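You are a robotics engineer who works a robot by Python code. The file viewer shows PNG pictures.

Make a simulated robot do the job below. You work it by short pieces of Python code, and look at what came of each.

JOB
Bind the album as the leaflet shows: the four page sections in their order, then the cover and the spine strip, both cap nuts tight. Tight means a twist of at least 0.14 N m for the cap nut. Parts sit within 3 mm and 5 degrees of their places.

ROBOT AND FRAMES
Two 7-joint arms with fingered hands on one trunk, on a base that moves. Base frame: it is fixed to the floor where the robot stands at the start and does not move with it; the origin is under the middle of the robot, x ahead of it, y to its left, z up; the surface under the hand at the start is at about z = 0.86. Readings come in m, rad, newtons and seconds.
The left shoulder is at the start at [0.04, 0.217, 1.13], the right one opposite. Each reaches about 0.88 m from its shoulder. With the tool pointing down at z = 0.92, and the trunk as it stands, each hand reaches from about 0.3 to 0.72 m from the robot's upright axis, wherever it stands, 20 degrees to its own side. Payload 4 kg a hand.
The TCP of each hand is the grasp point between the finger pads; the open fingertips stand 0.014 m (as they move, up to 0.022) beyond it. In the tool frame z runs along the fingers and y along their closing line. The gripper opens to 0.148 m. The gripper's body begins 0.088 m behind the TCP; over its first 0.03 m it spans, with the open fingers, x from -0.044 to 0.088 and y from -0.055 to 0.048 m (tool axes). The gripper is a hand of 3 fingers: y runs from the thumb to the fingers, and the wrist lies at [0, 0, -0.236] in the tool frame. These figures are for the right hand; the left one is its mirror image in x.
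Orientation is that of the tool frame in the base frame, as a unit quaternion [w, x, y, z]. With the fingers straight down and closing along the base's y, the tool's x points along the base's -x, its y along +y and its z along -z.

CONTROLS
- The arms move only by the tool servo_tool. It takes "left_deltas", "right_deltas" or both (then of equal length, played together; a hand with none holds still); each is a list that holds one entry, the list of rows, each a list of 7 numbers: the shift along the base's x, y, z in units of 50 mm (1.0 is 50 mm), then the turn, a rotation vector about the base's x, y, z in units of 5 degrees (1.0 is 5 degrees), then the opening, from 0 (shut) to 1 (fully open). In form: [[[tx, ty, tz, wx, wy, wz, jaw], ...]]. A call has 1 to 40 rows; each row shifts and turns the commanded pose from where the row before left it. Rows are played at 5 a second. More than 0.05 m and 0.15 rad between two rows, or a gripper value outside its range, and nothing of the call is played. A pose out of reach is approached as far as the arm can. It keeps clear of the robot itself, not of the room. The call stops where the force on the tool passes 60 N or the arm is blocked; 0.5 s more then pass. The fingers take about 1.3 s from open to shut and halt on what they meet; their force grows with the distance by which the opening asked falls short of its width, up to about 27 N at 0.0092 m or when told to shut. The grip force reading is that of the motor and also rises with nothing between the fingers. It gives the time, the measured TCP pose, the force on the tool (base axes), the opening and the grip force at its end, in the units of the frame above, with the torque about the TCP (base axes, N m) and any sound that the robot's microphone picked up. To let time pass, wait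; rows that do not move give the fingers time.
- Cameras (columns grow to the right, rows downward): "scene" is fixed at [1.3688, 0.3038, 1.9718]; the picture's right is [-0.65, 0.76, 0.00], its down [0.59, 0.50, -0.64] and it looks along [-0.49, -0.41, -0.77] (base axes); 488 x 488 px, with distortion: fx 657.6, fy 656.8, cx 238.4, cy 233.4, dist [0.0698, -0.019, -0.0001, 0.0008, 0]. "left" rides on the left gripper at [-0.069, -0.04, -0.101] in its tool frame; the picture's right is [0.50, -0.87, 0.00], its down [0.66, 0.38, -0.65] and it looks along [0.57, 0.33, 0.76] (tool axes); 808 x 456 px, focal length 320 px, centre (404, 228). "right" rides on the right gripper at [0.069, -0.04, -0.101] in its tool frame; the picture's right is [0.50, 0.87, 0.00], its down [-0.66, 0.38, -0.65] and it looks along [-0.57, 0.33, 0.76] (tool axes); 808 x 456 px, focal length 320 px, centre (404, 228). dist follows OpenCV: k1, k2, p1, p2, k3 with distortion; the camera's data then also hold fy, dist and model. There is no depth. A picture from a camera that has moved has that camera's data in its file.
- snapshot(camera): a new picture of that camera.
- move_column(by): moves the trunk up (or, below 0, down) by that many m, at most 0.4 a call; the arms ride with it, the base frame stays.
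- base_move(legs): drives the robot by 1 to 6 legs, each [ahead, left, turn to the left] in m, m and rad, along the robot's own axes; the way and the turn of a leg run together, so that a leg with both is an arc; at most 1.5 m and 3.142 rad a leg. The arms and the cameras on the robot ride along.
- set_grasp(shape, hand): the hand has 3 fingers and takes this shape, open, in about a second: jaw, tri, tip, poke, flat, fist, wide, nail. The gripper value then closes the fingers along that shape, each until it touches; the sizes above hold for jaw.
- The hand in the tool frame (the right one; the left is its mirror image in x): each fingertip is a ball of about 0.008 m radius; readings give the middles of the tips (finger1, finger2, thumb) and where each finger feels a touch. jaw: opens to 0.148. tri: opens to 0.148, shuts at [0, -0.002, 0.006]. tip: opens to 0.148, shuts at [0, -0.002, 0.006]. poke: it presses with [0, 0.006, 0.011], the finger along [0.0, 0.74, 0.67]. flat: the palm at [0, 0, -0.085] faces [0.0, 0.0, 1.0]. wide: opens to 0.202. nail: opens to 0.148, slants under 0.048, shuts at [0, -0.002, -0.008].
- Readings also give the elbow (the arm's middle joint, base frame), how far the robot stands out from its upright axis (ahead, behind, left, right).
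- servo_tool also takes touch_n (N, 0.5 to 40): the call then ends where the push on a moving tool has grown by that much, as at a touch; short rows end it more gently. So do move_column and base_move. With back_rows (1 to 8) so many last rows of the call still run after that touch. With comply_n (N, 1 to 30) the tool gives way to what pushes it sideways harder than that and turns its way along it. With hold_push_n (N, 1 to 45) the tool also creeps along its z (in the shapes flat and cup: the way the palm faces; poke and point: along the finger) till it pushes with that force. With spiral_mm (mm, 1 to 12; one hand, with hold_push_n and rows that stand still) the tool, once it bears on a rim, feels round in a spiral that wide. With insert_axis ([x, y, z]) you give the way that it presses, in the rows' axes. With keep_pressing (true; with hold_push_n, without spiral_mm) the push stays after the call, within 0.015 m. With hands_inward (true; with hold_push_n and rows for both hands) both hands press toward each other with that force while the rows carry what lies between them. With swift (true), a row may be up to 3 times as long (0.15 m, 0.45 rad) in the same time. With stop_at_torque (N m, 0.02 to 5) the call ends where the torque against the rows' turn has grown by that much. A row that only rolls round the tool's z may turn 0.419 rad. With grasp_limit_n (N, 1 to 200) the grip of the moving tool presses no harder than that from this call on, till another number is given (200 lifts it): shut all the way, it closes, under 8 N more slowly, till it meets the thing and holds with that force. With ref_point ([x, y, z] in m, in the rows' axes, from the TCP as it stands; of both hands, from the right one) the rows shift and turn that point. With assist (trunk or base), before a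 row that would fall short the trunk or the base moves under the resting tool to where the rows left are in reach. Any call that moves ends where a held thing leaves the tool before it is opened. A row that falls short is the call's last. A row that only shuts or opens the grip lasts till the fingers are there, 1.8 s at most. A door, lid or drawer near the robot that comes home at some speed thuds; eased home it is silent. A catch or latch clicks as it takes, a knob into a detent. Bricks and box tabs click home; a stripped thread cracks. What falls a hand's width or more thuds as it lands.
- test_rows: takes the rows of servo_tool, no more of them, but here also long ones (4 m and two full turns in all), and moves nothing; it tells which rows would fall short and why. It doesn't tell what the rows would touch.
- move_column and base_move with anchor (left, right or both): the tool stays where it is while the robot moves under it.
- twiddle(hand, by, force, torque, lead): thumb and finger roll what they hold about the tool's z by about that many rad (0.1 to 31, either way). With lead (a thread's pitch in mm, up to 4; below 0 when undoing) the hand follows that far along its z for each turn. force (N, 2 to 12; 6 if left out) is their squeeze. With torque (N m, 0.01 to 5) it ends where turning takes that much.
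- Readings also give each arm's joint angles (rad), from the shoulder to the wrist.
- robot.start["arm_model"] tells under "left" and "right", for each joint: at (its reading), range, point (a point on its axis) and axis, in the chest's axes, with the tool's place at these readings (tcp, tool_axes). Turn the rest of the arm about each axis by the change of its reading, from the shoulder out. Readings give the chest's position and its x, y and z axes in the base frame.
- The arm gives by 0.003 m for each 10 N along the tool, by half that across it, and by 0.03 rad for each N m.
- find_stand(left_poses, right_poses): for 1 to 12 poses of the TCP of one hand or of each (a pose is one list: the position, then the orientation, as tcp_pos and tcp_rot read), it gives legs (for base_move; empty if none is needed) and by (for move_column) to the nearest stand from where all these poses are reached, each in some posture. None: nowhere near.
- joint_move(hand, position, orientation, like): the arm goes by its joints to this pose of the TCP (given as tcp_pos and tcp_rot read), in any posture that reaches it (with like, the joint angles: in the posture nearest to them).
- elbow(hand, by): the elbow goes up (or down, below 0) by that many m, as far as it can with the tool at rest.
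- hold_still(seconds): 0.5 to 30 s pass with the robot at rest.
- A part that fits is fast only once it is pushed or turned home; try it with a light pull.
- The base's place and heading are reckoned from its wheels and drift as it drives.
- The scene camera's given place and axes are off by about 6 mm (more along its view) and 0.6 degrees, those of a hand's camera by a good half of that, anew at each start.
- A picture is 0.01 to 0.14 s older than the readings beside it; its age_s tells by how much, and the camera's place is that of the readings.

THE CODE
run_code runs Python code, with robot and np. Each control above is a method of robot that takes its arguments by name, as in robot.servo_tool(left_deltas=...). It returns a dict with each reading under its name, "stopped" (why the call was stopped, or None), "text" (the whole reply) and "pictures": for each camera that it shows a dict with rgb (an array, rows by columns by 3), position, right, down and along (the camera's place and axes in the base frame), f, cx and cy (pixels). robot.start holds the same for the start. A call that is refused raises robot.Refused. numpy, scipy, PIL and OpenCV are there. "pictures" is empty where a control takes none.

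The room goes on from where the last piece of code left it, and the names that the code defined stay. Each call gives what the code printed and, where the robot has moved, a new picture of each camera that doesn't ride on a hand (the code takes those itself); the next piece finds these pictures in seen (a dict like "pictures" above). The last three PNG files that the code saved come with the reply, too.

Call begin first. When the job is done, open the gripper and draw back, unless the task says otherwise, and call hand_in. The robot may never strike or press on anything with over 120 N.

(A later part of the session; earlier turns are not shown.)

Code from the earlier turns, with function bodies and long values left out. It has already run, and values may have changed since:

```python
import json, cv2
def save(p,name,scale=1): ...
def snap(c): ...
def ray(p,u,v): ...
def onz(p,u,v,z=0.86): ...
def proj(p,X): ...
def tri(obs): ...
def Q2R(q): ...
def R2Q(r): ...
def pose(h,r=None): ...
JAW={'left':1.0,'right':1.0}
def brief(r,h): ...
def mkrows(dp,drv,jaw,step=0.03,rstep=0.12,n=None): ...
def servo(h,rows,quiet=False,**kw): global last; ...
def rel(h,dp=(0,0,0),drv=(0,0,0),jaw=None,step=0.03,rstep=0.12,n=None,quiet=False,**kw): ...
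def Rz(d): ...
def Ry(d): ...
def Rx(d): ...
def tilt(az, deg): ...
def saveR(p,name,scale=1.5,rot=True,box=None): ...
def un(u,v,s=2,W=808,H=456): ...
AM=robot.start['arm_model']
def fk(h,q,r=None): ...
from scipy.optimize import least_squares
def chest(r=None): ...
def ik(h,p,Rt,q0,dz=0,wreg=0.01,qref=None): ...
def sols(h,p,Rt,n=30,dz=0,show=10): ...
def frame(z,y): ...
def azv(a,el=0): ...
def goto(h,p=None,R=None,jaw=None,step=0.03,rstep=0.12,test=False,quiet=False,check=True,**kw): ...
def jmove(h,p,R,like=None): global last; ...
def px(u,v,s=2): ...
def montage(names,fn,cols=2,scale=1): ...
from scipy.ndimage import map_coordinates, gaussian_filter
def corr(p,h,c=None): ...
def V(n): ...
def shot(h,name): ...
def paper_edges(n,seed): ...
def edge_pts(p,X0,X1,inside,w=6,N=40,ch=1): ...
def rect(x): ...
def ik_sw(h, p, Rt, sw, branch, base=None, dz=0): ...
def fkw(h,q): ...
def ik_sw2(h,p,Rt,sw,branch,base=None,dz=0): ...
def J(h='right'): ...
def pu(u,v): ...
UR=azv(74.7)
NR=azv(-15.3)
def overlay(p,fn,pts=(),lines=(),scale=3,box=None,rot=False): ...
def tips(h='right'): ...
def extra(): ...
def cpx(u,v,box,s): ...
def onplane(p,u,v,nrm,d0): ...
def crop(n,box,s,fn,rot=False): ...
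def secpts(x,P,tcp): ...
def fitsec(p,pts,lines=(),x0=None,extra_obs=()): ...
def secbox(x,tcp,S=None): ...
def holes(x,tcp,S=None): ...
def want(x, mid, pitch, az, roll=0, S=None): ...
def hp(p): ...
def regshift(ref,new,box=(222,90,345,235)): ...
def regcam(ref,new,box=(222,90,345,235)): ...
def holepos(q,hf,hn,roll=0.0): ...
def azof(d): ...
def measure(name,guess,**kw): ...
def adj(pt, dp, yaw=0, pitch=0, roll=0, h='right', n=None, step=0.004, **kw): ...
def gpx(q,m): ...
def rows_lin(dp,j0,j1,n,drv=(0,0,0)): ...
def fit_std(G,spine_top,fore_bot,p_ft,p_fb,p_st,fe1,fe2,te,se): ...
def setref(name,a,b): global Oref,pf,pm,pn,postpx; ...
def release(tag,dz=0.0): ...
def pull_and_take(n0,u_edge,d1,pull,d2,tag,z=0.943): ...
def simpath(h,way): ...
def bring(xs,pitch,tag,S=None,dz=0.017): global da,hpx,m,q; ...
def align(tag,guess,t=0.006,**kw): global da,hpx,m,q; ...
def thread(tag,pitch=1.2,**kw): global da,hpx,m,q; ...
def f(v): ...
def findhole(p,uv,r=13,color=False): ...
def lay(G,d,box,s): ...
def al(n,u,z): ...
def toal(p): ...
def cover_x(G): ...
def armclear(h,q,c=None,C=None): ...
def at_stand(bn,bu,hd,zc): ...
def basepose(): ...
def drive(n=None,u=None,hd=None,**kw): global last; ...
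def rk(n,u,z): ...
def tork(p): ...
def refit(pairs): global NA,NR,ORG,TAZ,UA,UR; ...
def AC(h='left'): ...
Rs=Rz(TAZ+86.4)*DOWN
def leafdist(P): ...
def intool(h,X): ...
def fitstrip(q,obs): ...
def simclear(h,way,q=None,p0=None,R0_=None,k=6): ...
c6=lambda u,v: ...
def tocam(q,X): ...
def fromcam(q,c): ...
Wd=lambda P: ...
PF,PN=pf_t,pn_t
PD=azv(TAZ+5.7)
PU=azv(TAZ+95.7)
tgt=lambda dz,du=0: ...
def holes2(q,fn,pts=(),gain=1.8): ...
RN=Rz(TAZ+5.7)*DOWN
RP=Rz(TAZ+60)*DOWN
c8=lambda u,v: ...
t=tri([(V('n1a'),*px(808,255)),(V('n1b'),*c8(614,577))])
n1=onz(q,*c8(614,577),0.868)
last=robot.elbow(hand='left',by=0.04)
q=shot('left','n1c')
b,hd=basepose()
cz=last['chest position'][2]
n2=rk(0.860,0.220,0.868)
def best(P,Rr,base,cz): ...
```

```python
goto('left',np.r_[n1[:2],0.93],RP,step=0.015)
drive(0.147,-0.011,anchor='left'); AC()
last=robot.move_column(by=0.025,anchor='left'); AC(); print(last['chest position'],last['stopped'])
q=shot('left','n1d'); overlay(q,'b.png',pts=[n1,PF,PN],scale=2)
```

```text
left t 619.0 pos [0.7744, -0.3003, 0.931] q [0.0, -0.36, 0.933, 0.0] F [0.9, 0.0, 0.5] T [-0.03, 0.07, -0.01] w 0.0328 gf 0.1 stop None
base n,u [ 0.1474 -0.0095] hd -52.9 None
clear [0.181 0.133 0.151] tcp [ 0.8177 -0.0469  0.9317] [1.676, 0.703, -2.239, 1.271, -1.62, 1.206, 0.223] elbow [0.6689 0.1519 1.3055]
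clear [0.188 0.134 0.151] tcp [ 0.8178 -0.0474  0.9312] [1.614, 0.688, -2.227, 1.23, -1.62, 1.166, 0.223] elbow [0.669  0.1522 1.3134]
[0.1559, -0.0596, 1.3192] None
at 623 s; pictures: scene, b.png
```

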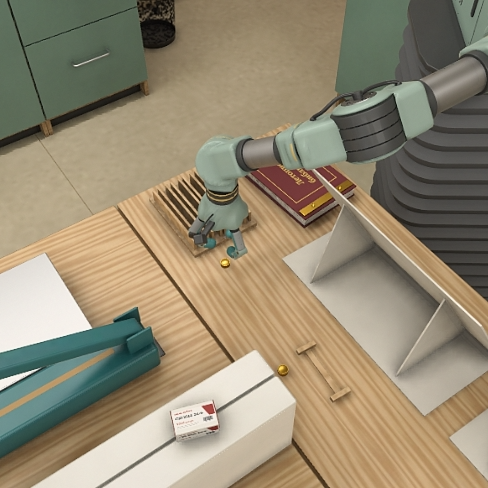

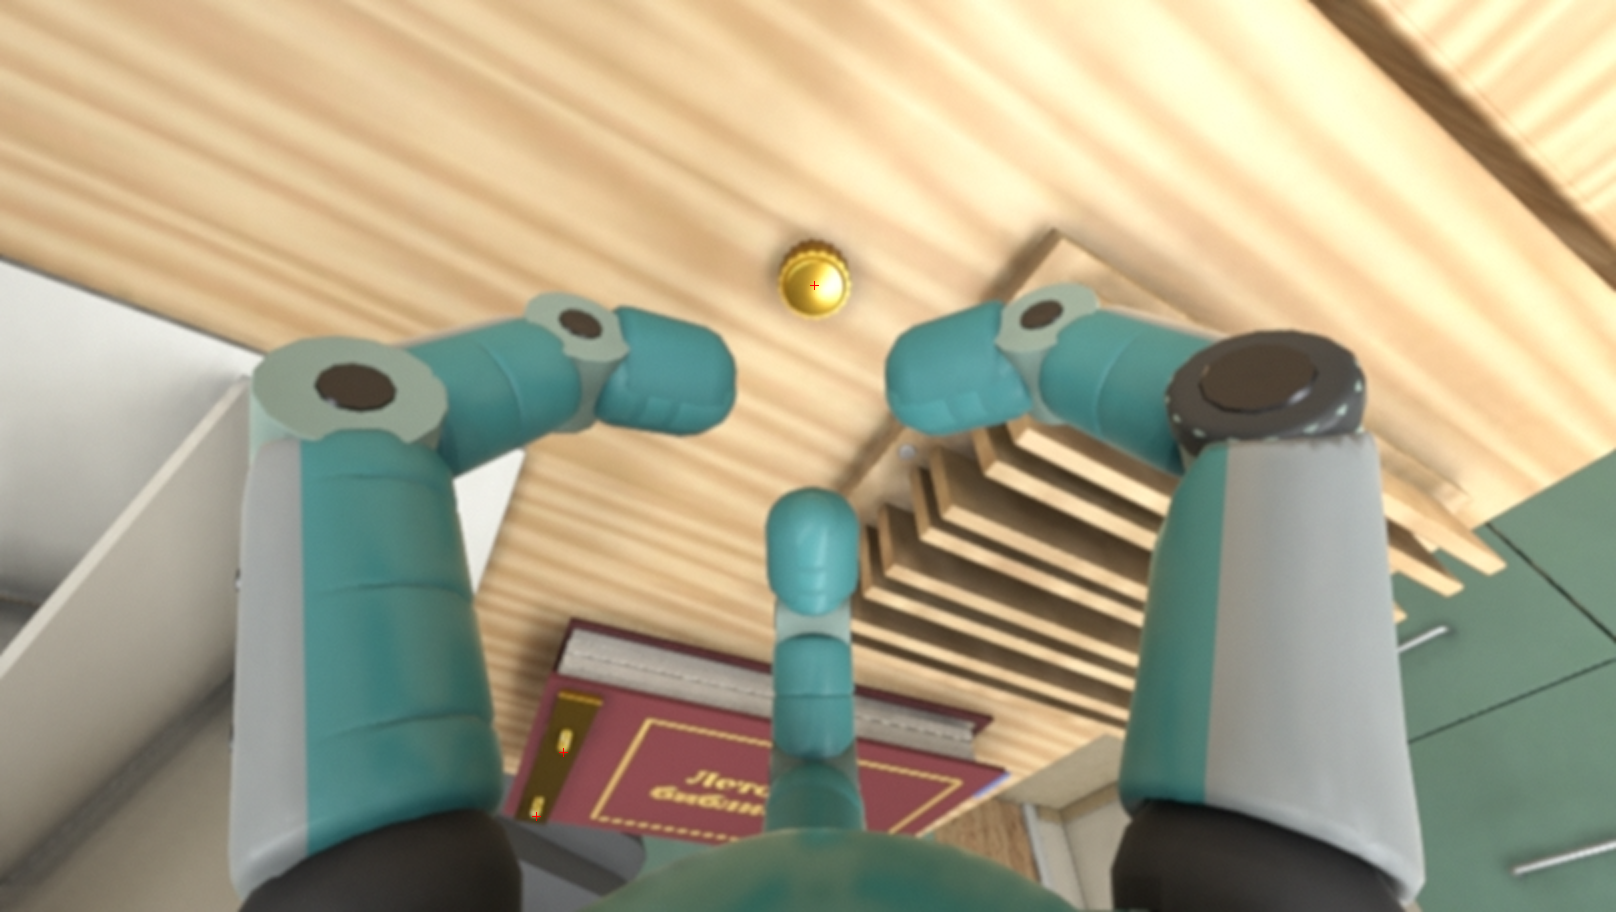

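```python
goto('left',np.r_[n1[:2],0.885],RP,step=0.008); AC()
goto('left',np.r_[n1[:2],0.866],RP,step=0.004); rel('left',n=2); AC(); extra()
q=shot('left','n1e'); overlay(q,'b.png',pts=[n1],scale=5,box=(280,120,530,330))
print([np.round((proj(q,t)[0]-[280,120])*5) for t in tips('left')])
```

```text
left t 624.8 pos [0.776, -0.2992, 0.8858] q [0.001, -0.359, 0.934, 0.001] F [-0.7, -0.5, -0.3] T [-0.01, 0.01, -0.02] w 0.0328 gf 0.1 stop None
clear [0.152 0.105 0.153] tcp [ 0.8155 -0.0492  0.8858] [1.468, 0.658, -2.143, 1.124, -1.656, 1.129, 0.208] elbow [0.6661 0.1403 1.2741]
left t 626.1 pos [0.7781, -0.2976, 0.8661] q [0.001, -0.359, 0.934, 0.0] F [0.7, 0.8, -0.5] T [-0.03, 0.02, 0.01] w 0.0328 gf 0.2 stop None
left t 626.5 pos [0.7779, -0.2977, 0.8662] q [0.001, -0.359, 0.934, 0.0] F [-0.8, 0.0, 0.9] T [0.01, 0.0, -0.01] w 0.0328 gf 0.0 stop None
clear [0.137 0.093 0.155] tcp [ 0.8168 -0.0472  0.8662] [1.419, 0.637, -2.131, 1.068, -1.646, 1.103, 0.188] elbow [0.6631 0.1311 1.2618]
['left_mean force: [-0.23, 0.23, -0.07]', 'right_mean force: [0.21, -0.22, 0.35]']
[array([351., 381.]), array([650., 737.]), array([954., 377.])]
at 627 s; pictures: scene, b.png
```

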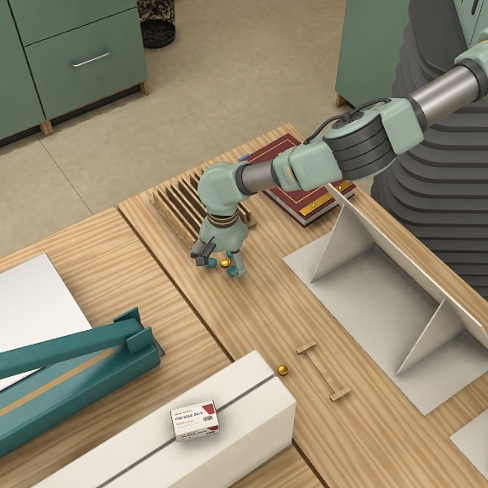

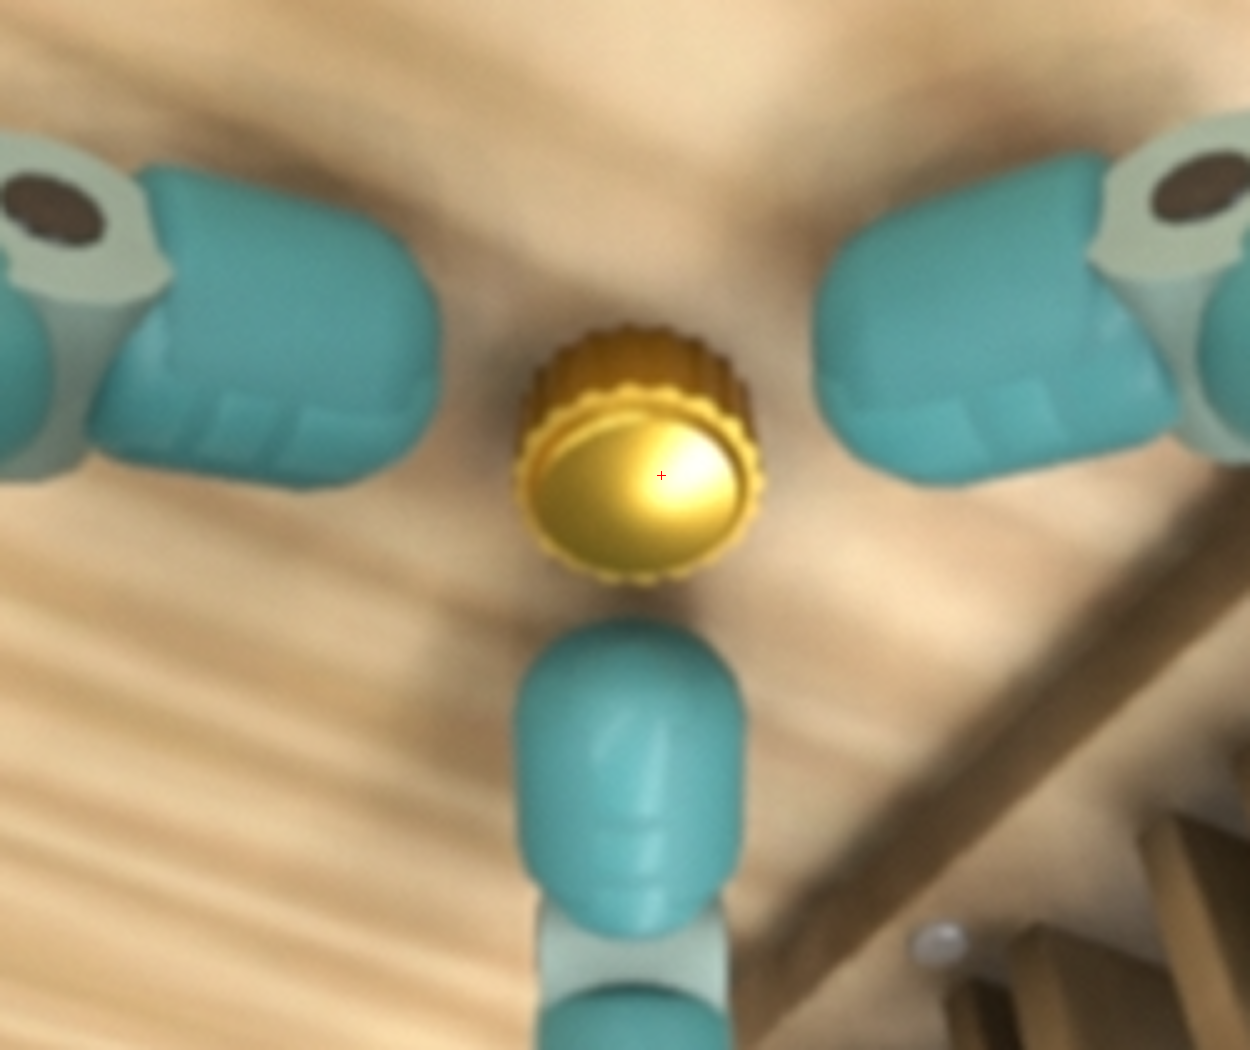

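```python
rel('left',(0,0,-0.008),step=0.001,touch_n=3); extra(); print(last['left_fingertips'])
r=servo('left',[[0,0,0,0,0,0,0.0]]*8,grasp_limit_n=5,hold_push_n=3); extra(); print(last['left_fingertips']); AC()
q=shot('left','n1f'); overlay(q,'a.png',scale=5,box=(280,120,530,330))
rel('left',(0,0,0.016),step=0.004); rel('left',n=3); extra(); print(last['left_fingertips'])
q=shot('left','n1g'); overlay(q,'b.png',scale=5,box=(280,120,530,330))
```

```text
left t 628.9 pos [0.7774, -0.2968, 0.8596] q [0.002, -0.36, 0.933, 0.0] F [-0.4, -0.6, 1.7] T [0.01, -0.03, -0.02] w 0.033 gf 0.0 stop stopped in row 8 (left hand): the force on the tool changed by as much as was asked; the commanded pose now lies on the row's line, as far along as the tool got
['left_touch: [[-0.0197, 0.0065, 0.0002], [0.019, 0.0067, 0.0], -]', "stopped in row 8 (left hand): the force on the tool changed by as much as was asked; the commanded pose now lies on the row's line, as far along as the tool got"]
[[-0.0208, 0.0131, -0.0089], [0.0213, 0.012, -0.0083], [0.0004, -0.0237, -0.008]]
left t 631.3 pos [0.776, -0.2982, 0.8591] q [0.002, -0.36, 0.933, 0.0] F [0.1, -0.4, 3.2] T [0.01, 0.03, 0.01] w 0.0164 gf 4.8 stop None
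['left_mean force: [0.24, 0.02, 3.02]', 'left_touch: [[-0.0083, 0.0047, -0.0059], [0.0087, 0.0047, -0.0059], [0.0008, -0.011, -0.008]]', 'right_mean force: [-0.06, 0.17, 0.09]']
[[-0.0133, 0.007, -0.0081], [0.0128, 0.0078, -0.0091], [0.0, -0.0156, -0.0084]]
clear [0.131 0.088 0.155] tcp [ 0.8152 -0.0482  0.8591] [1.401, 0.63, -2.126, 1.052, -1.644, 1.094, 0.187] elbow [0.6646 0.1301 1.2554]
left t 632.5 pos [0.7772, -0.2981, 0.8744] q [0.0, -0.358, 0.934, 0.001] F [-1.1, -0.1, 0.3] T [0.0, -0.02, 0.01] w 0.0159 gf 4.4 stop None
left t 633.2 pos [0.7774, -0.2982, 0.8746] q [0.001, -0.36, 0.933, 0.0] F [-0.4, 0.5, -0.6] T [-0.02, -0.03, -0.01] w 0.0161 gf 5.2 stop None
['left_mean force: [0.19, -0.04, -0.21]', 'left_touch: [[-0.0084, 0.004, -0.0085], [0.0086, 0.0041, -0.0096], [0.0, -0.0103, -0.0091]]', 'right_mean force: [0.0, -0.02, 0.19]']
[[-0.0133, 0.007, -0.0081], [0.0134, 0.0077, -0.0086], [0.0001, -0.0165, -0.0089]]
at 633 s; pictures: scene, a.png, b.png
```

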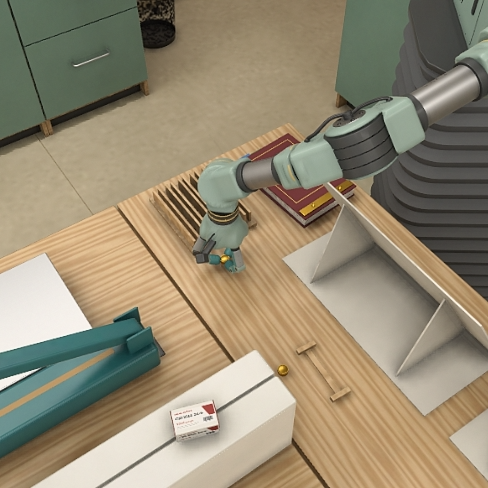

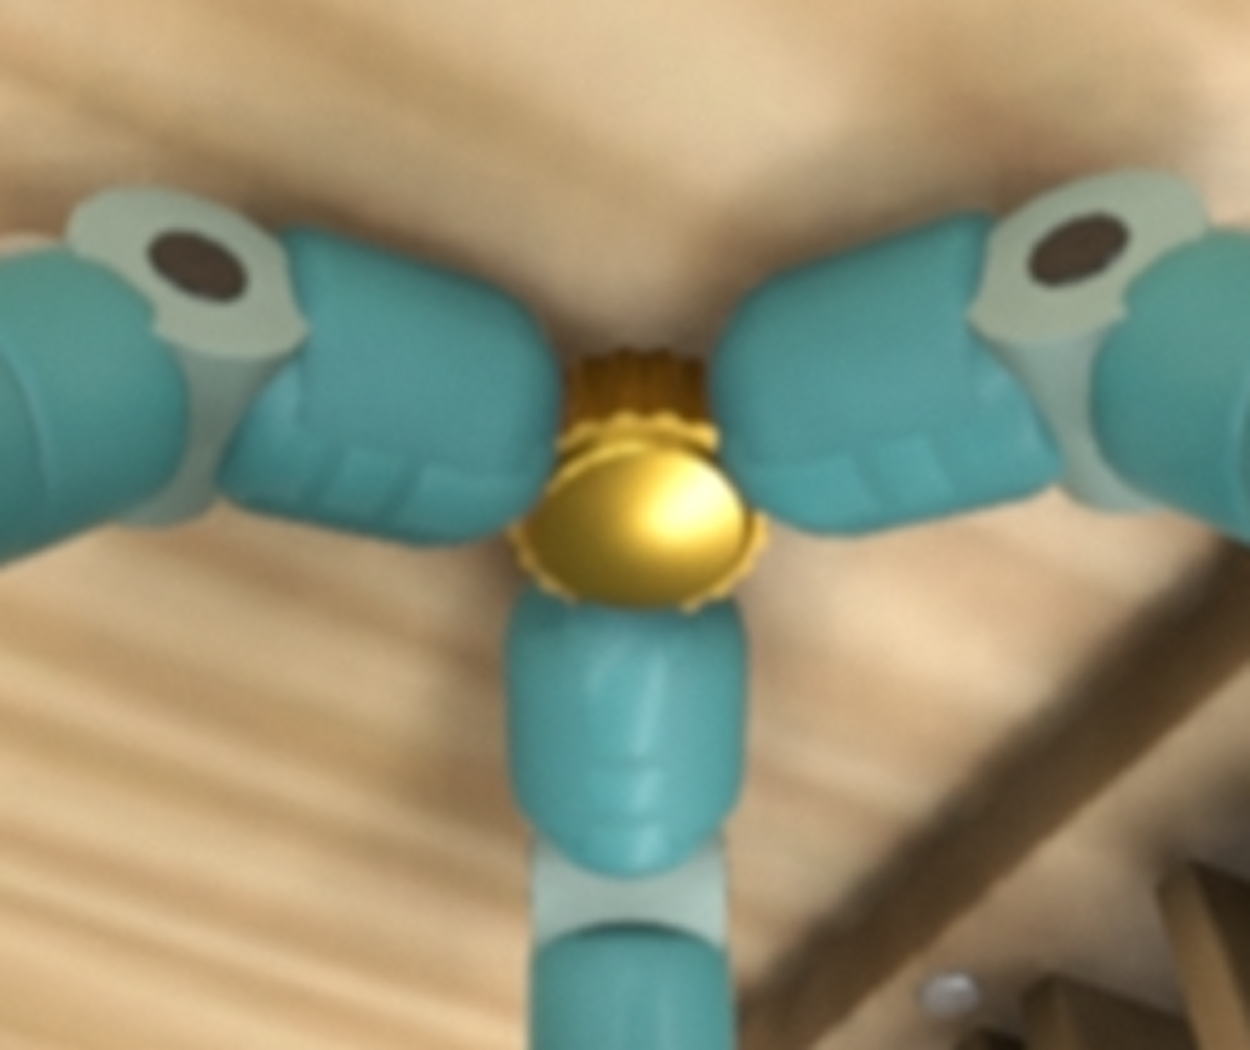

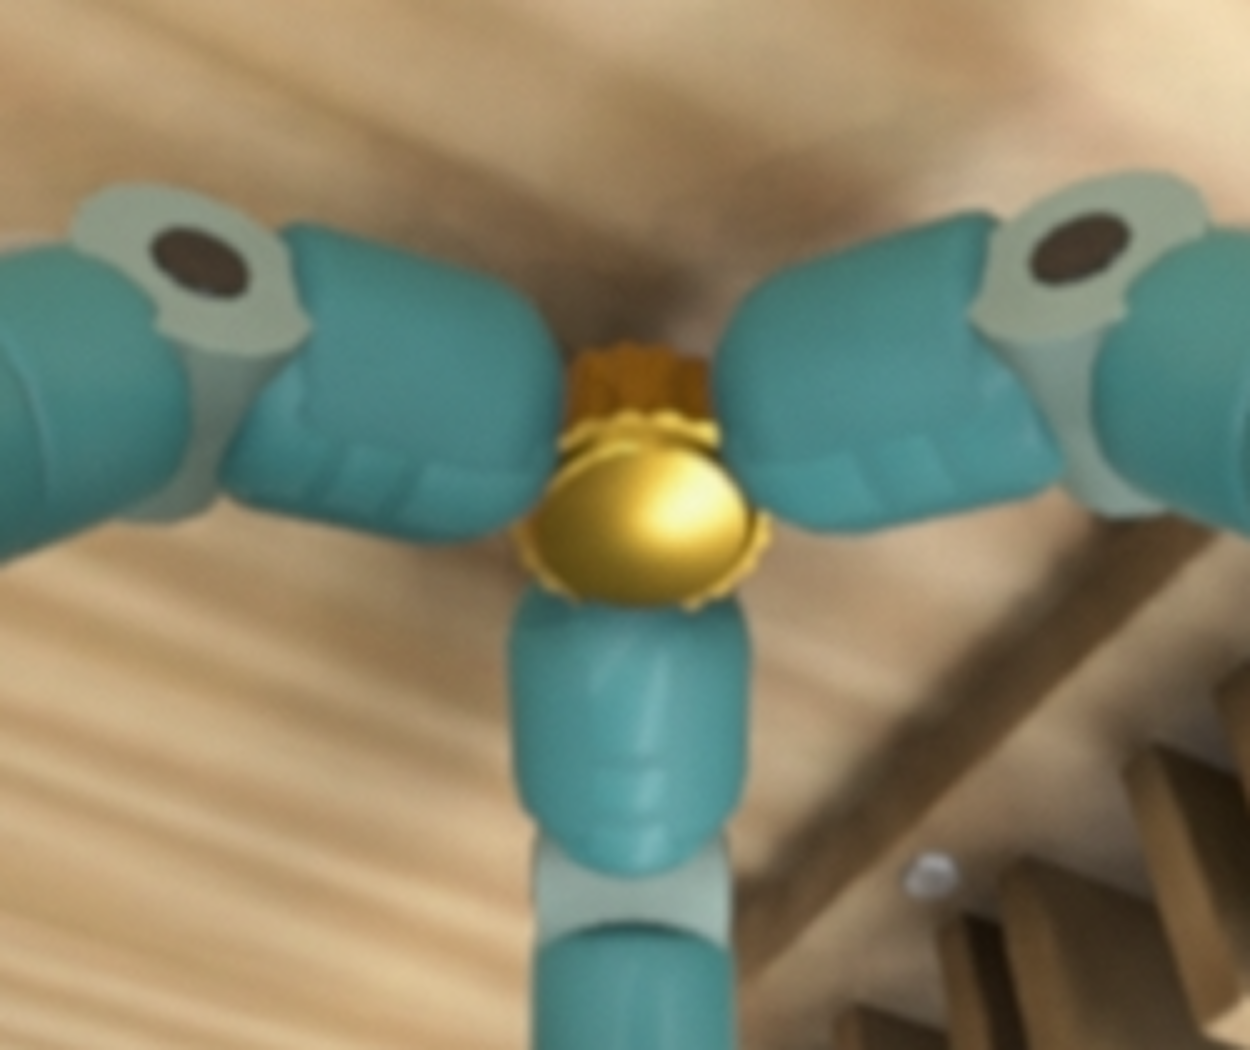

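```python
c5=lambda u,v:cpx(u,v,(280,120,530,330),5)
def circ(c,r,n=72):
    a=np.linspace(0,2*np.pi,n,endpoint=False); return np.array(c)+r*np.c_[np.cos(a),np.sin(a),0*a]
def fitnut(q,left,right,topnear,botnear,z0=None,h=None,r=None,topfar=None):
    from scipy.optimize import least_squares
    g=onz(q,(left+right)/2,topnear+20,(z0 if z0 else 0.9)+0.009)
    def f(x):
        T=np.array([proj(q,X)[0] for X in circ([x[0],x[1],x[4]+x[3]],x[2],180)]);B=np.array([proj(q,X)[0] for X in circ([x[0],x[1],x[4]],x[2],180)])
        o=[T[:,0].min()-left,T[:,0].max()-right,T[:,1].min()-topnear,B[:,1].min()-botnear]
        if topfar: o.append(T[:,1].max()-topfar)
        if z0: o.append((x[4]-z0)*1e4)
        if h: o.append((x[3]-h)*1e4)
        if r: o.append((x[2]-r)*1e4)
        return o
    s=least_squares(f,[g[0],g[1],0.01,0.009,z0 or 0.9],x_scale=0.001,diff_step=None); return s.x,np.round(s.fun,1)
print(fitnut(V('n1e'),c5(513,0)[0],c5(766,0)[0],c5(0,383)[1],c5(0,322)[1],z0=0.8595,topfar=c5(0,587)[1]))
x,res=fitnut(V('n1f'),c5(511,0)[0],c5(769,0)[0],c5(0,411)[1],c5(0,347)[1],z0=0.8595); print(x,res)
cN=tocam(V('n1f'),[x[0],x[1],x[4]]); print(cN, intool('left',fromcam(V('n1g'),cN)))
goto('left',np.r_[n1[:2],0.955],RP,step=0.012,quiet=True)
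goto('left',rk(0.76,-0.10,0.96),RN,step=0.015,rstep=0.1); AC()
goto('left',rk(0.51,-0.10,0.945),RN,step=0.02); AC(); extra()
goto('left',PN+[0,0,0.012]-PD*0.025-PU*0.0144,RN,step=0.01); AC(); extra()
q=shot('left','n1h'); overlay(q,'b.png',pts=[PN,PF,fromcam(q,cN)],scale=2)
```

```text
(array([ 0.776 , -0.2973,  0.0103,  0.0087,  0.8595]), array([-0.4,  0.4,  0.4, -0. , -0.5,  0. ]))
[ 0.7781 -0.2982  0.0097  0.0081  0.8595] [-0.  0.  0. -0.  0.]
[ 0.0013 -0.0073  0.1269] [-0.0006  0.001   0.0005]
left t 637.7 pos [0.707, -0.3287, 0.9608] q [-0.005, 0.107, 0.994, 0.002] F [-0.2, -0.5, 0.1] T [0.0, 0.0, 0.0] w 0.0161 gf 5.1 stop None
clear [0.211 0.134 0.132] tcp [ 0.759  -0.0986  0.9608] [1.663, 0.648, -2.175, 1.435, -1.733, 1.222, -0.48] elbow [0.6727 0.1319 1.3357]
left t 640.8 pos [0.4696, -0.2534, 0.9453] q [-0.002, 0.106, 0.994, -0.002] F [-0.1, -0.1, 0.5] T [-0.01, 0.03, -0.01] w 0.016 gf 5.2 stop None
clear [0.195 0.149 0.11 ] tcp [ 0.5099 -0.1004  0.9453] [1.632, 0.52, -2.189, 2.238, -2.276, 1.271, 0.579] elbow [0.6651 0.0859 1.3193]
['left_touch: [[-0.0077, 0.0044, -0.0097], [0.0082, 0.004, -0.0086], [0.0002, -0.0112, -0.0076]]']
left t 643.2 pos [0.4515, -0.2259, 0.9139] q [0.004, 0.106, 0.994, -0.001] F [-0.2, -0.4, 0.5] T [-0.02, -0.02, -0.01] w 0.0156 gf 3.7 stop None
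clear [0.163 0.133 0.097] tcp [ 0.4842 -0.0798  0.9139] [1.536, 0.497, -2.231, 2.3, -2.463, 1.316, 0.716] elbow [0.6641 0.0812 1.2886]
['left_touch: [[-0.0076, 0.0043, -0.0075], [0.0076, 0.004, -0.0082], [0.0008, -0.0106, -0.008]]']
at 643 s; pictures: scene, b.png
```

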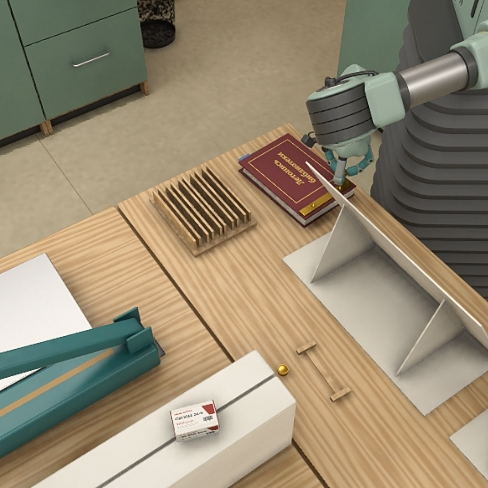

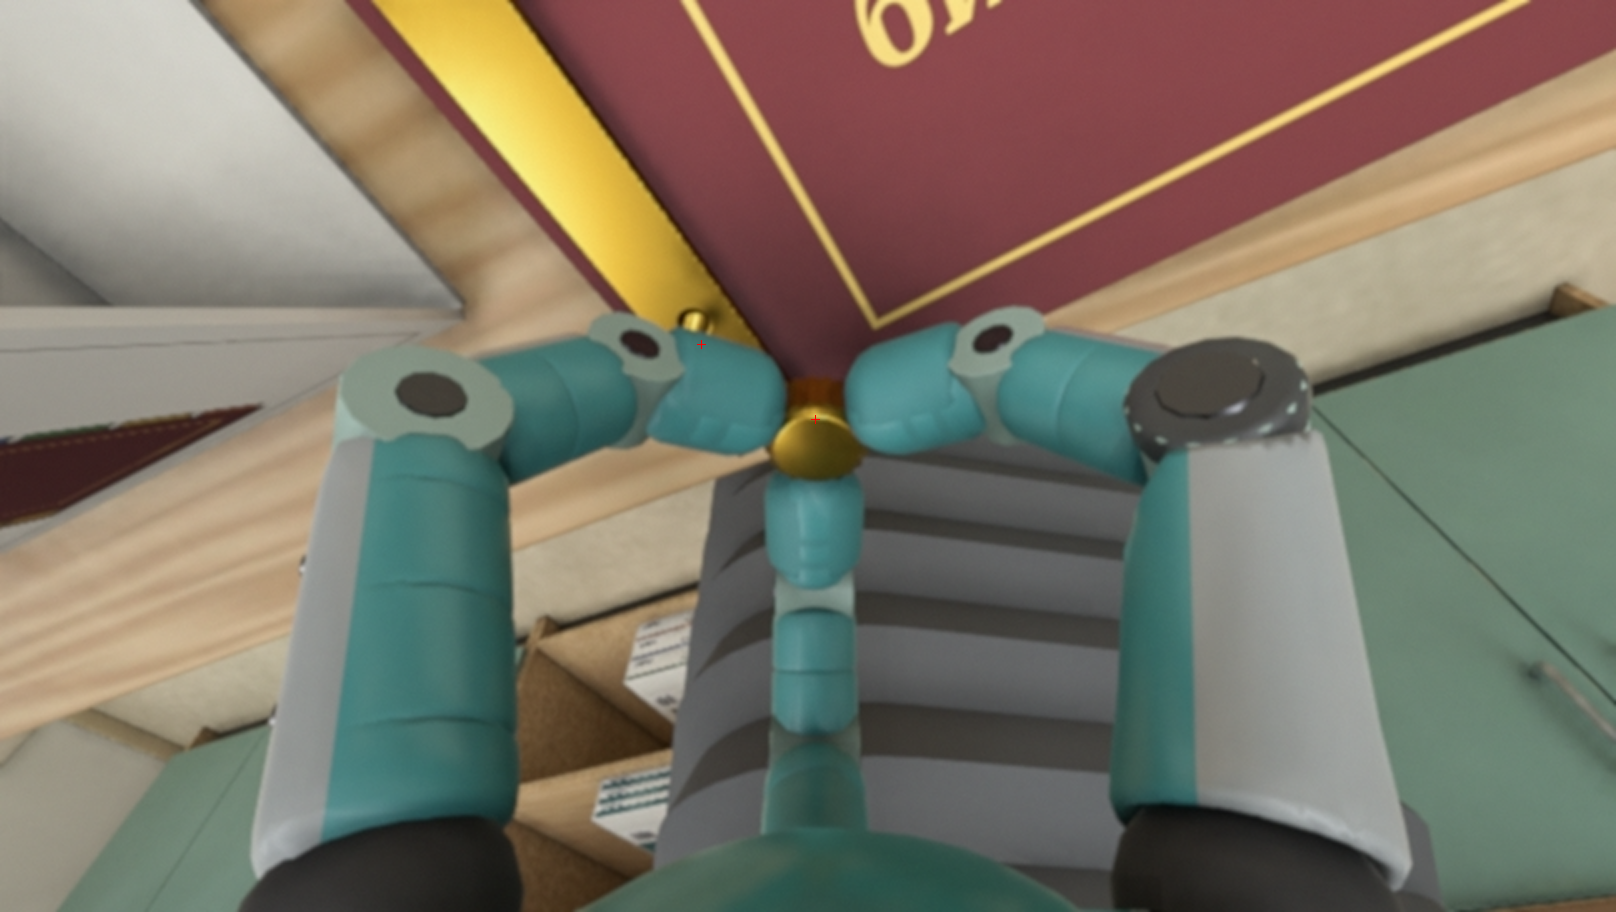

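```python
rel('left',n=2,grasp_limit_n=7); extra()
goto('left',PN+[0,0,0.018],RN,step=0.006); rel('left',n=2); extra()
q=shot('left','n1i'); overlay(q,'b.png',pts=[PN,PN-[0,0,0.008],fromcam(q,cN)],scale=8,box=(330,120,480,260))
print(tork(fromcam(q,cN)),tork(PN))
```

```text
left t 643.6 pos [0.4515, -0.2258, 0.9144] q [0.005, 0.106, 0.994, -0.001] F [0.2, 0.5, -0.6] T [0.01, -0.01, 0.03] w 0.0159 gf 6.9 stop None
['left_mean force: [0.13, 0.13, -0.34]', 'left_touch: [[-0.0084, 0.004, -0.0086], [0.0086, 0.0044, -0.0087], [-0.0005, -0.0103, -0.0094]]', 'right_mean force: [-0.11, -0.09, 0.24]']
left t 645.1 pos [0.4779, -0.214, 0.9199] q [0.001, 0.111, 0.994, 0.003] F [0.1, 0.7, -0.3] T [-0.02, 0.01, -0.02] w 0.0161 gf 7.1 stop None
left t 645.5 pos [0.4778, -0.2141, 0.9199] q [0.001, 0.111, 0.994, 0.003] F [0.1, 0.4, -0.8] T [0.02, 0.0, 0.0] w 0.0161 gf 7.2 stop None
['left_mean force: [-0.47, 0.03, -0.47]', 'left_touch: [[-0.0085, 0.0043, -0.0092], [0.0077, 0.0041, -0.0075], [-0.0005, -0.0115, -0.009]]', 'right_mean force: [-0.07, 0.14, 0.2]']
[ 0.5061 -0.0612  0.9205] [ 0.5053 -0.0617  0.903 ]
at 646 s; pictures: scene, b.png
```

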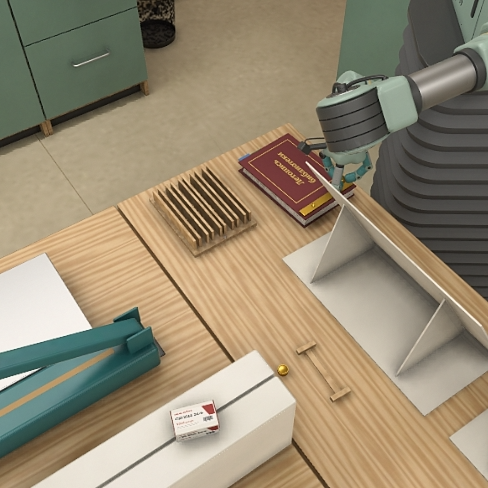

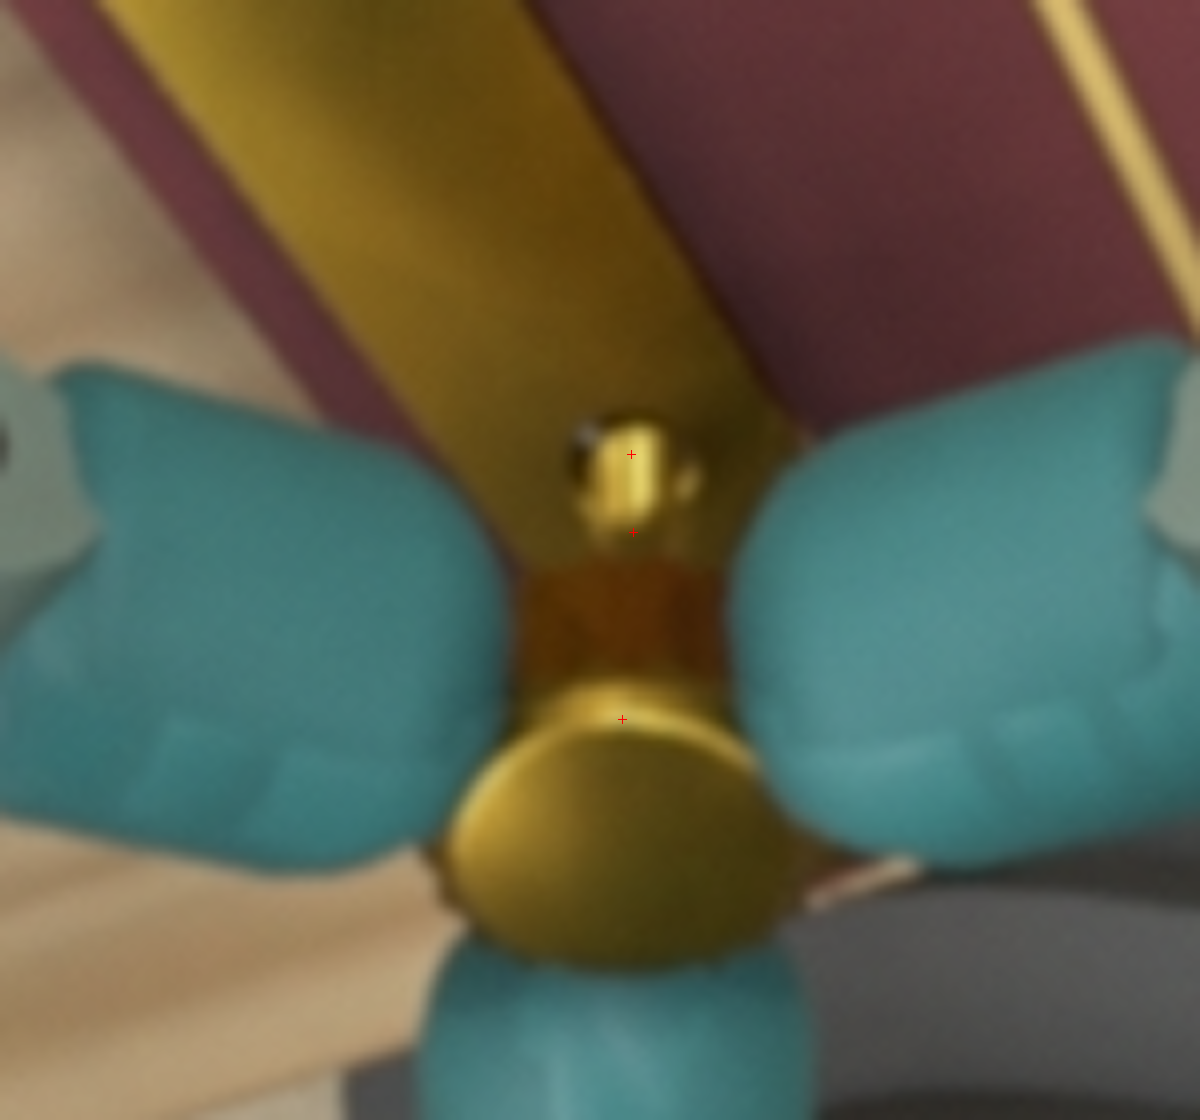

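```python
overlay(q,'b.png',scale=2)
```

```text
at 646 s; pictures: b.png
```

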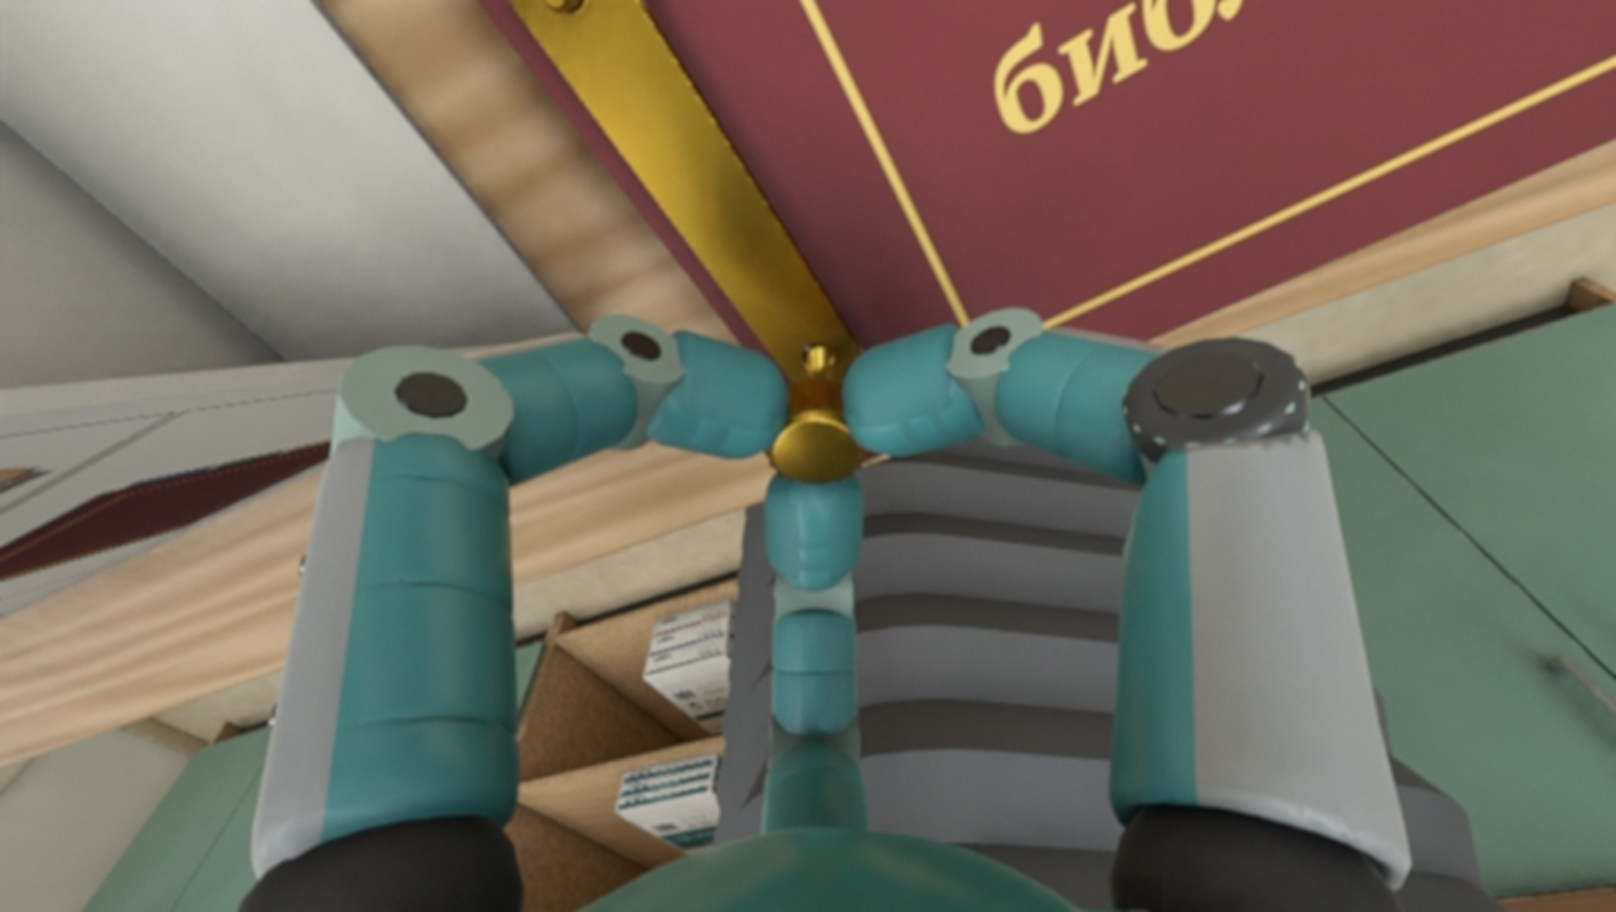

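```python
from scipy.ndimage import map_coordinates
def feat(q,s):
    im=q['rgb'].astype(float); g=gaussian_filter(im[...,1]/(im[...,0]+10),s); return g
def regplane(ref,new,poly,z=0.892,vmax=150):
    m=np.zeros((456,808),np.uint8); cv2.fillPoly(m,[np.array(poly,np.int32)],1); vv,uu=np.nonzero(m); vv,uu=vv[::2],uu[::2]
    D=np.array(ref['along'])+np.outer((uu-ref['cx'])/ref['f'],ref['right'])+np.outer((vv-ref['cy'])/ref['f'],ref['down'])
    X=np.array(ref['position'])+D*((z-ref['position'][2])/D[:,2])[:,None]
    U=proj(new,X); ok=(U[:,0]>8)&(U[:,0]<800)&(U[:,1]>8)&(U[:,1]<vmax-5); X=X[ok]; vv,uu=vv[ok],uu[ok]
    d=np.zeros(3)
    for s in (5,2.5,1.2):
        a=feat(ref,s)[vv,uu]; F=feat(new,s); a=(a-a.mean())/a.std()
        def f(d):
            U=proj(new,X-d*1e-3); b=map_coordinates(F,[U[:,1],U[:,0]],order=1,mode='nearest'); return (b-b.mean())/b.std()-a
        s_=least_squares(f,d,diff_step=None,jac=lambda d:np.array([(f(d+e*0.1)-f(d-e*0.1))/0.2 for e in np.eye(3)]).T); d=s_.x
    q=dict(new); q['position']=np.array(new['position'])+d*1e-3; print('reg mm',np.round(d,2),'rms %.2f'%np.sqrt(np.mean(s_.fun**2))); return q
refN=V('n1i'); c8=lambda u,v:cpx(u,v,(330,120,480,260),8)
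PNr=onz(refN,*c8(632,468),0.8955); print(tork(PNr)); PNr=np.r_[(PNr[:2]+PN[:2])/2,0.903]; print(tork(PNr))
polyN=[(380,0),(790,0),(790,55),(560,145),(455,145)]
def nutoff(name,ref,P,poly,cn=None):
    q=regplane(ref,shot('left',name),poly); X=fromcam(q,cN if cn is None else cn); d=X-P
    print('nut - post (n,u,z) mm',np.round([d@PD*1e3,d@PU*1e3,d[2]*1e3],2)); return q,d
d=fromcam(refN,cN)-PNr
rel('left',(-d[0],-d[1],0.004-d[2]),step=0.003); rel('left',n=2)
q,d=nutoff('n1j',refN,PNr,polyN); overlay(q,'b.png',pts=[PNr,fromcam(q,cN)],scale=8,box=(330,120,480,260))
```

```text
[ 0.5047 -0.0615  0.8955]
[ 0.505  -0.0616  0.903 ]
left t 646.9 pos [0.475, -0.215, 0.9057] q [0.001, 0.11, 0.994, 0.003] F [0.3, -0.3, 0.7] T [-0.02, -0.01, -0.01] w 0.0161 gf 7.1 stop None
left t 647.3 pos [0.4749, -0.215, 0.9057] q [0.001, 0.111, 0.994, 0.004] F [0.5, -1.0, -0.4] T [-0.01, 0.01, -0.01] w 0.0161 gf 7.1 stop None
reg mm [-0.68 -0.2  -0.56] rms 0.06
nut - post (n,u,z) mm [-1.2   0.02  4.34]
at 647 s; pictures: scene, b.png
```

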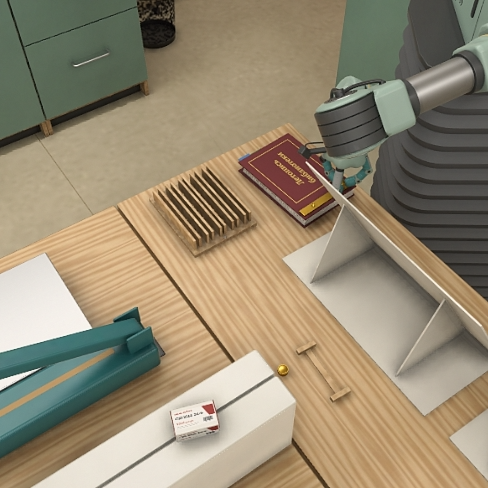

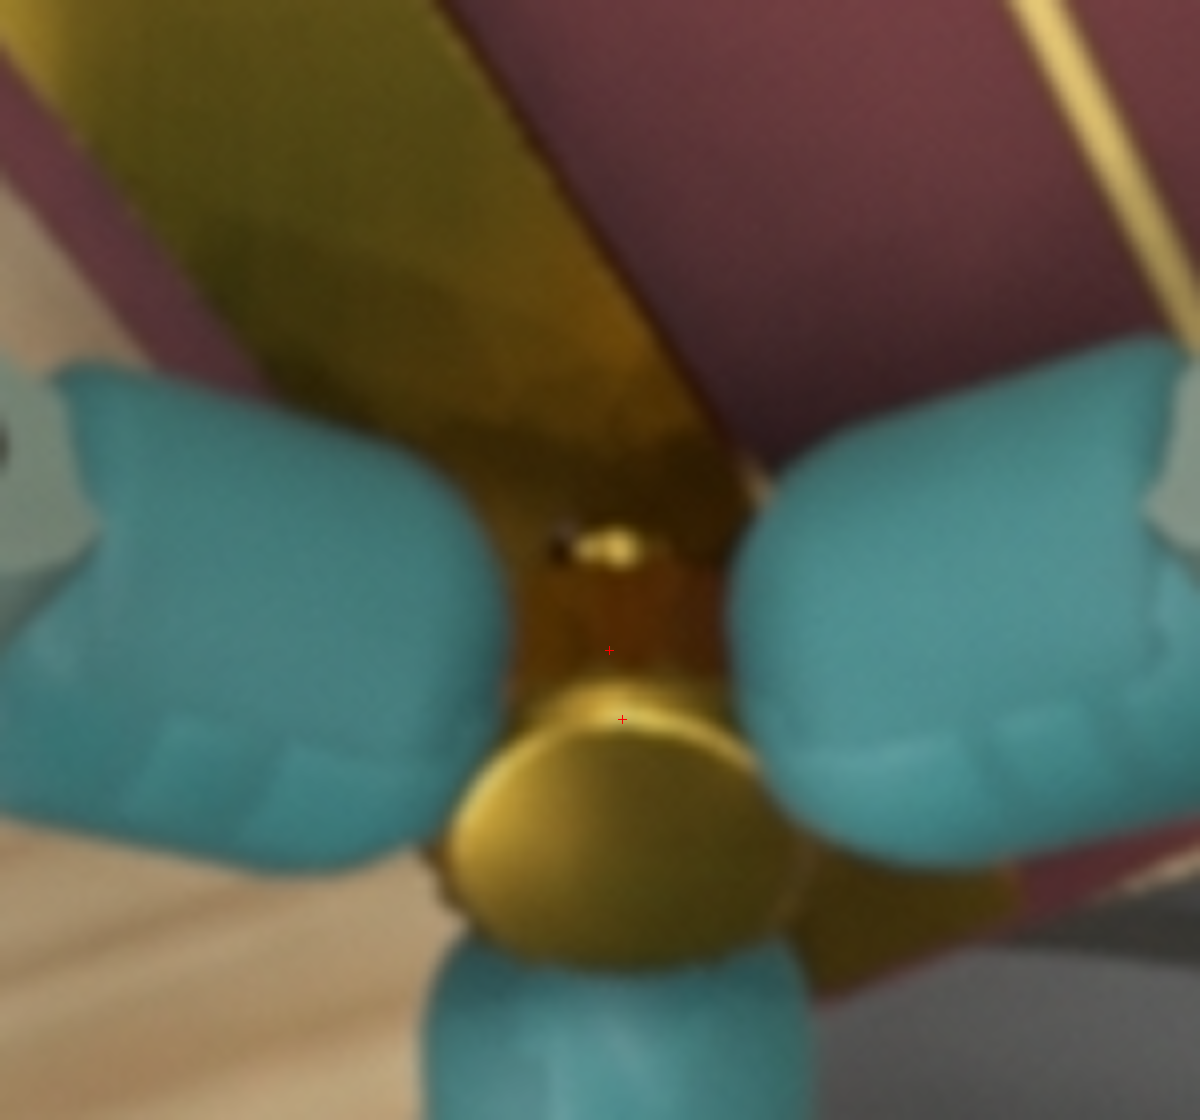

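```python
rel('left',(-d[0],-d[1],-0.0018),n=2); rel('left',n=2)
q,d=nutoff('n1k',refN,PNr,polyN)
if np.hypot(*d[:2])>0.0005:
    rel('left',(-d[0],-d[1],0),n=2); rel('left',n=2); q,d=nutoff('n1k',refN,PNr,polyN)
rel('left',(0,0,-0.011),step=0.0006,touch_n=2.5); extra(); rel('left',n=3); extra()
q,d=nutoff('n1l',refN,PNr,polyN); overlay(q,'b.png',pts=[PNr,fromcam(q,cN)],scale=8,box=(330,120,480,260))
```

```text
left t 648.2 pos [0.4772, -0.2151, 0.9058] q [0.001, 0.111, 0.994, 0.004] F [1.3, 0.9, 0.2] T [0.01, -0.01, -0.03] w 0.0162 gf 7.0 stop None
left t 648.7 pos [0.4772, -0.2151, 0.9058] q [0.001, 0.111, 0.994, 0.004] F [-0.3, 1.1, 0.2] T [0.0, -0.01, 0.01] w 0.0161 gf 7.4 stop None
reg mm [-0.4   0.21  0.96] rms 0.07
nut - post (n,u,z) mm [ 0.65 -0.35  2.85]
left t 649.2 pos [0.4772, -0.2151, 0.9059] q [0.001, 0.111, 0.994, 0.004] F [-0.3, -0.6, -0.6] T [0.01, -0.01, -0.03] w 0.0161 gf 7.2 stop None
left t 649.7 pos [0.4771, -0.2151, 0.9059] q [0.001, 0.111, 0.994, 0.004] F [0.1, -0.5, -0.5] T [-0.03, 0.01, 0.01] w 0.0161 gf 6.7 stop None
reg mm [-0.42  0.21  0.98] rms 0.09
nut - post (n,u,z) mm [ 0.64 -0.36  2.86]
left t 652.6 pos [0.4761, -0.2153, 0.9001] q [0.001, 0.111, 0.994, 0.004] F [-0.5, -0.2, -0.9] T [0.0, 0.01, 0.02] w 0.0161 gf 6.9 stop stopped in row 12 (left hand): the force on the tool changed by as much as was asked; the commanded pose now lies on the row's line, as far along as the tool got
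['left_touch: [[-0.008, 0.004, -0.0091], [0.009, 0.0041, -0.0087], [0.0003, -0.0096, -0.0087]]', "stopped in row 12 (left hand): the force on the tool changed by as much as was asked; the commanded pose now lies on the row's line, as far along as the tool got"]
left t 653.2 pos [0.4761, -0.2154, 0.9002] q [0.001, 0.111, 0.994, 0.004] F [0.4, 0.0, -1.2] T [-0.01, 0.01, -0.01] w 0.0161 gf 7.2 stop None
['left_mean force: [-0.33, 0.16, -0.5]', 'left_touch: [[-0.0077, 0.0037, -0.0089], [0.008, 0.0041, -0.0099], [0.0003, -0.01, -0.0089]]', 'right_mean force: [-0.16, -0.33, -0.12]']
reg mm [-1.51 -0.07  0.51] rms 0.08
nut - post (n,u,z) mm [ 0.18 -0.28 -1.81]
at 653 s; pictures: scene, b.png
```

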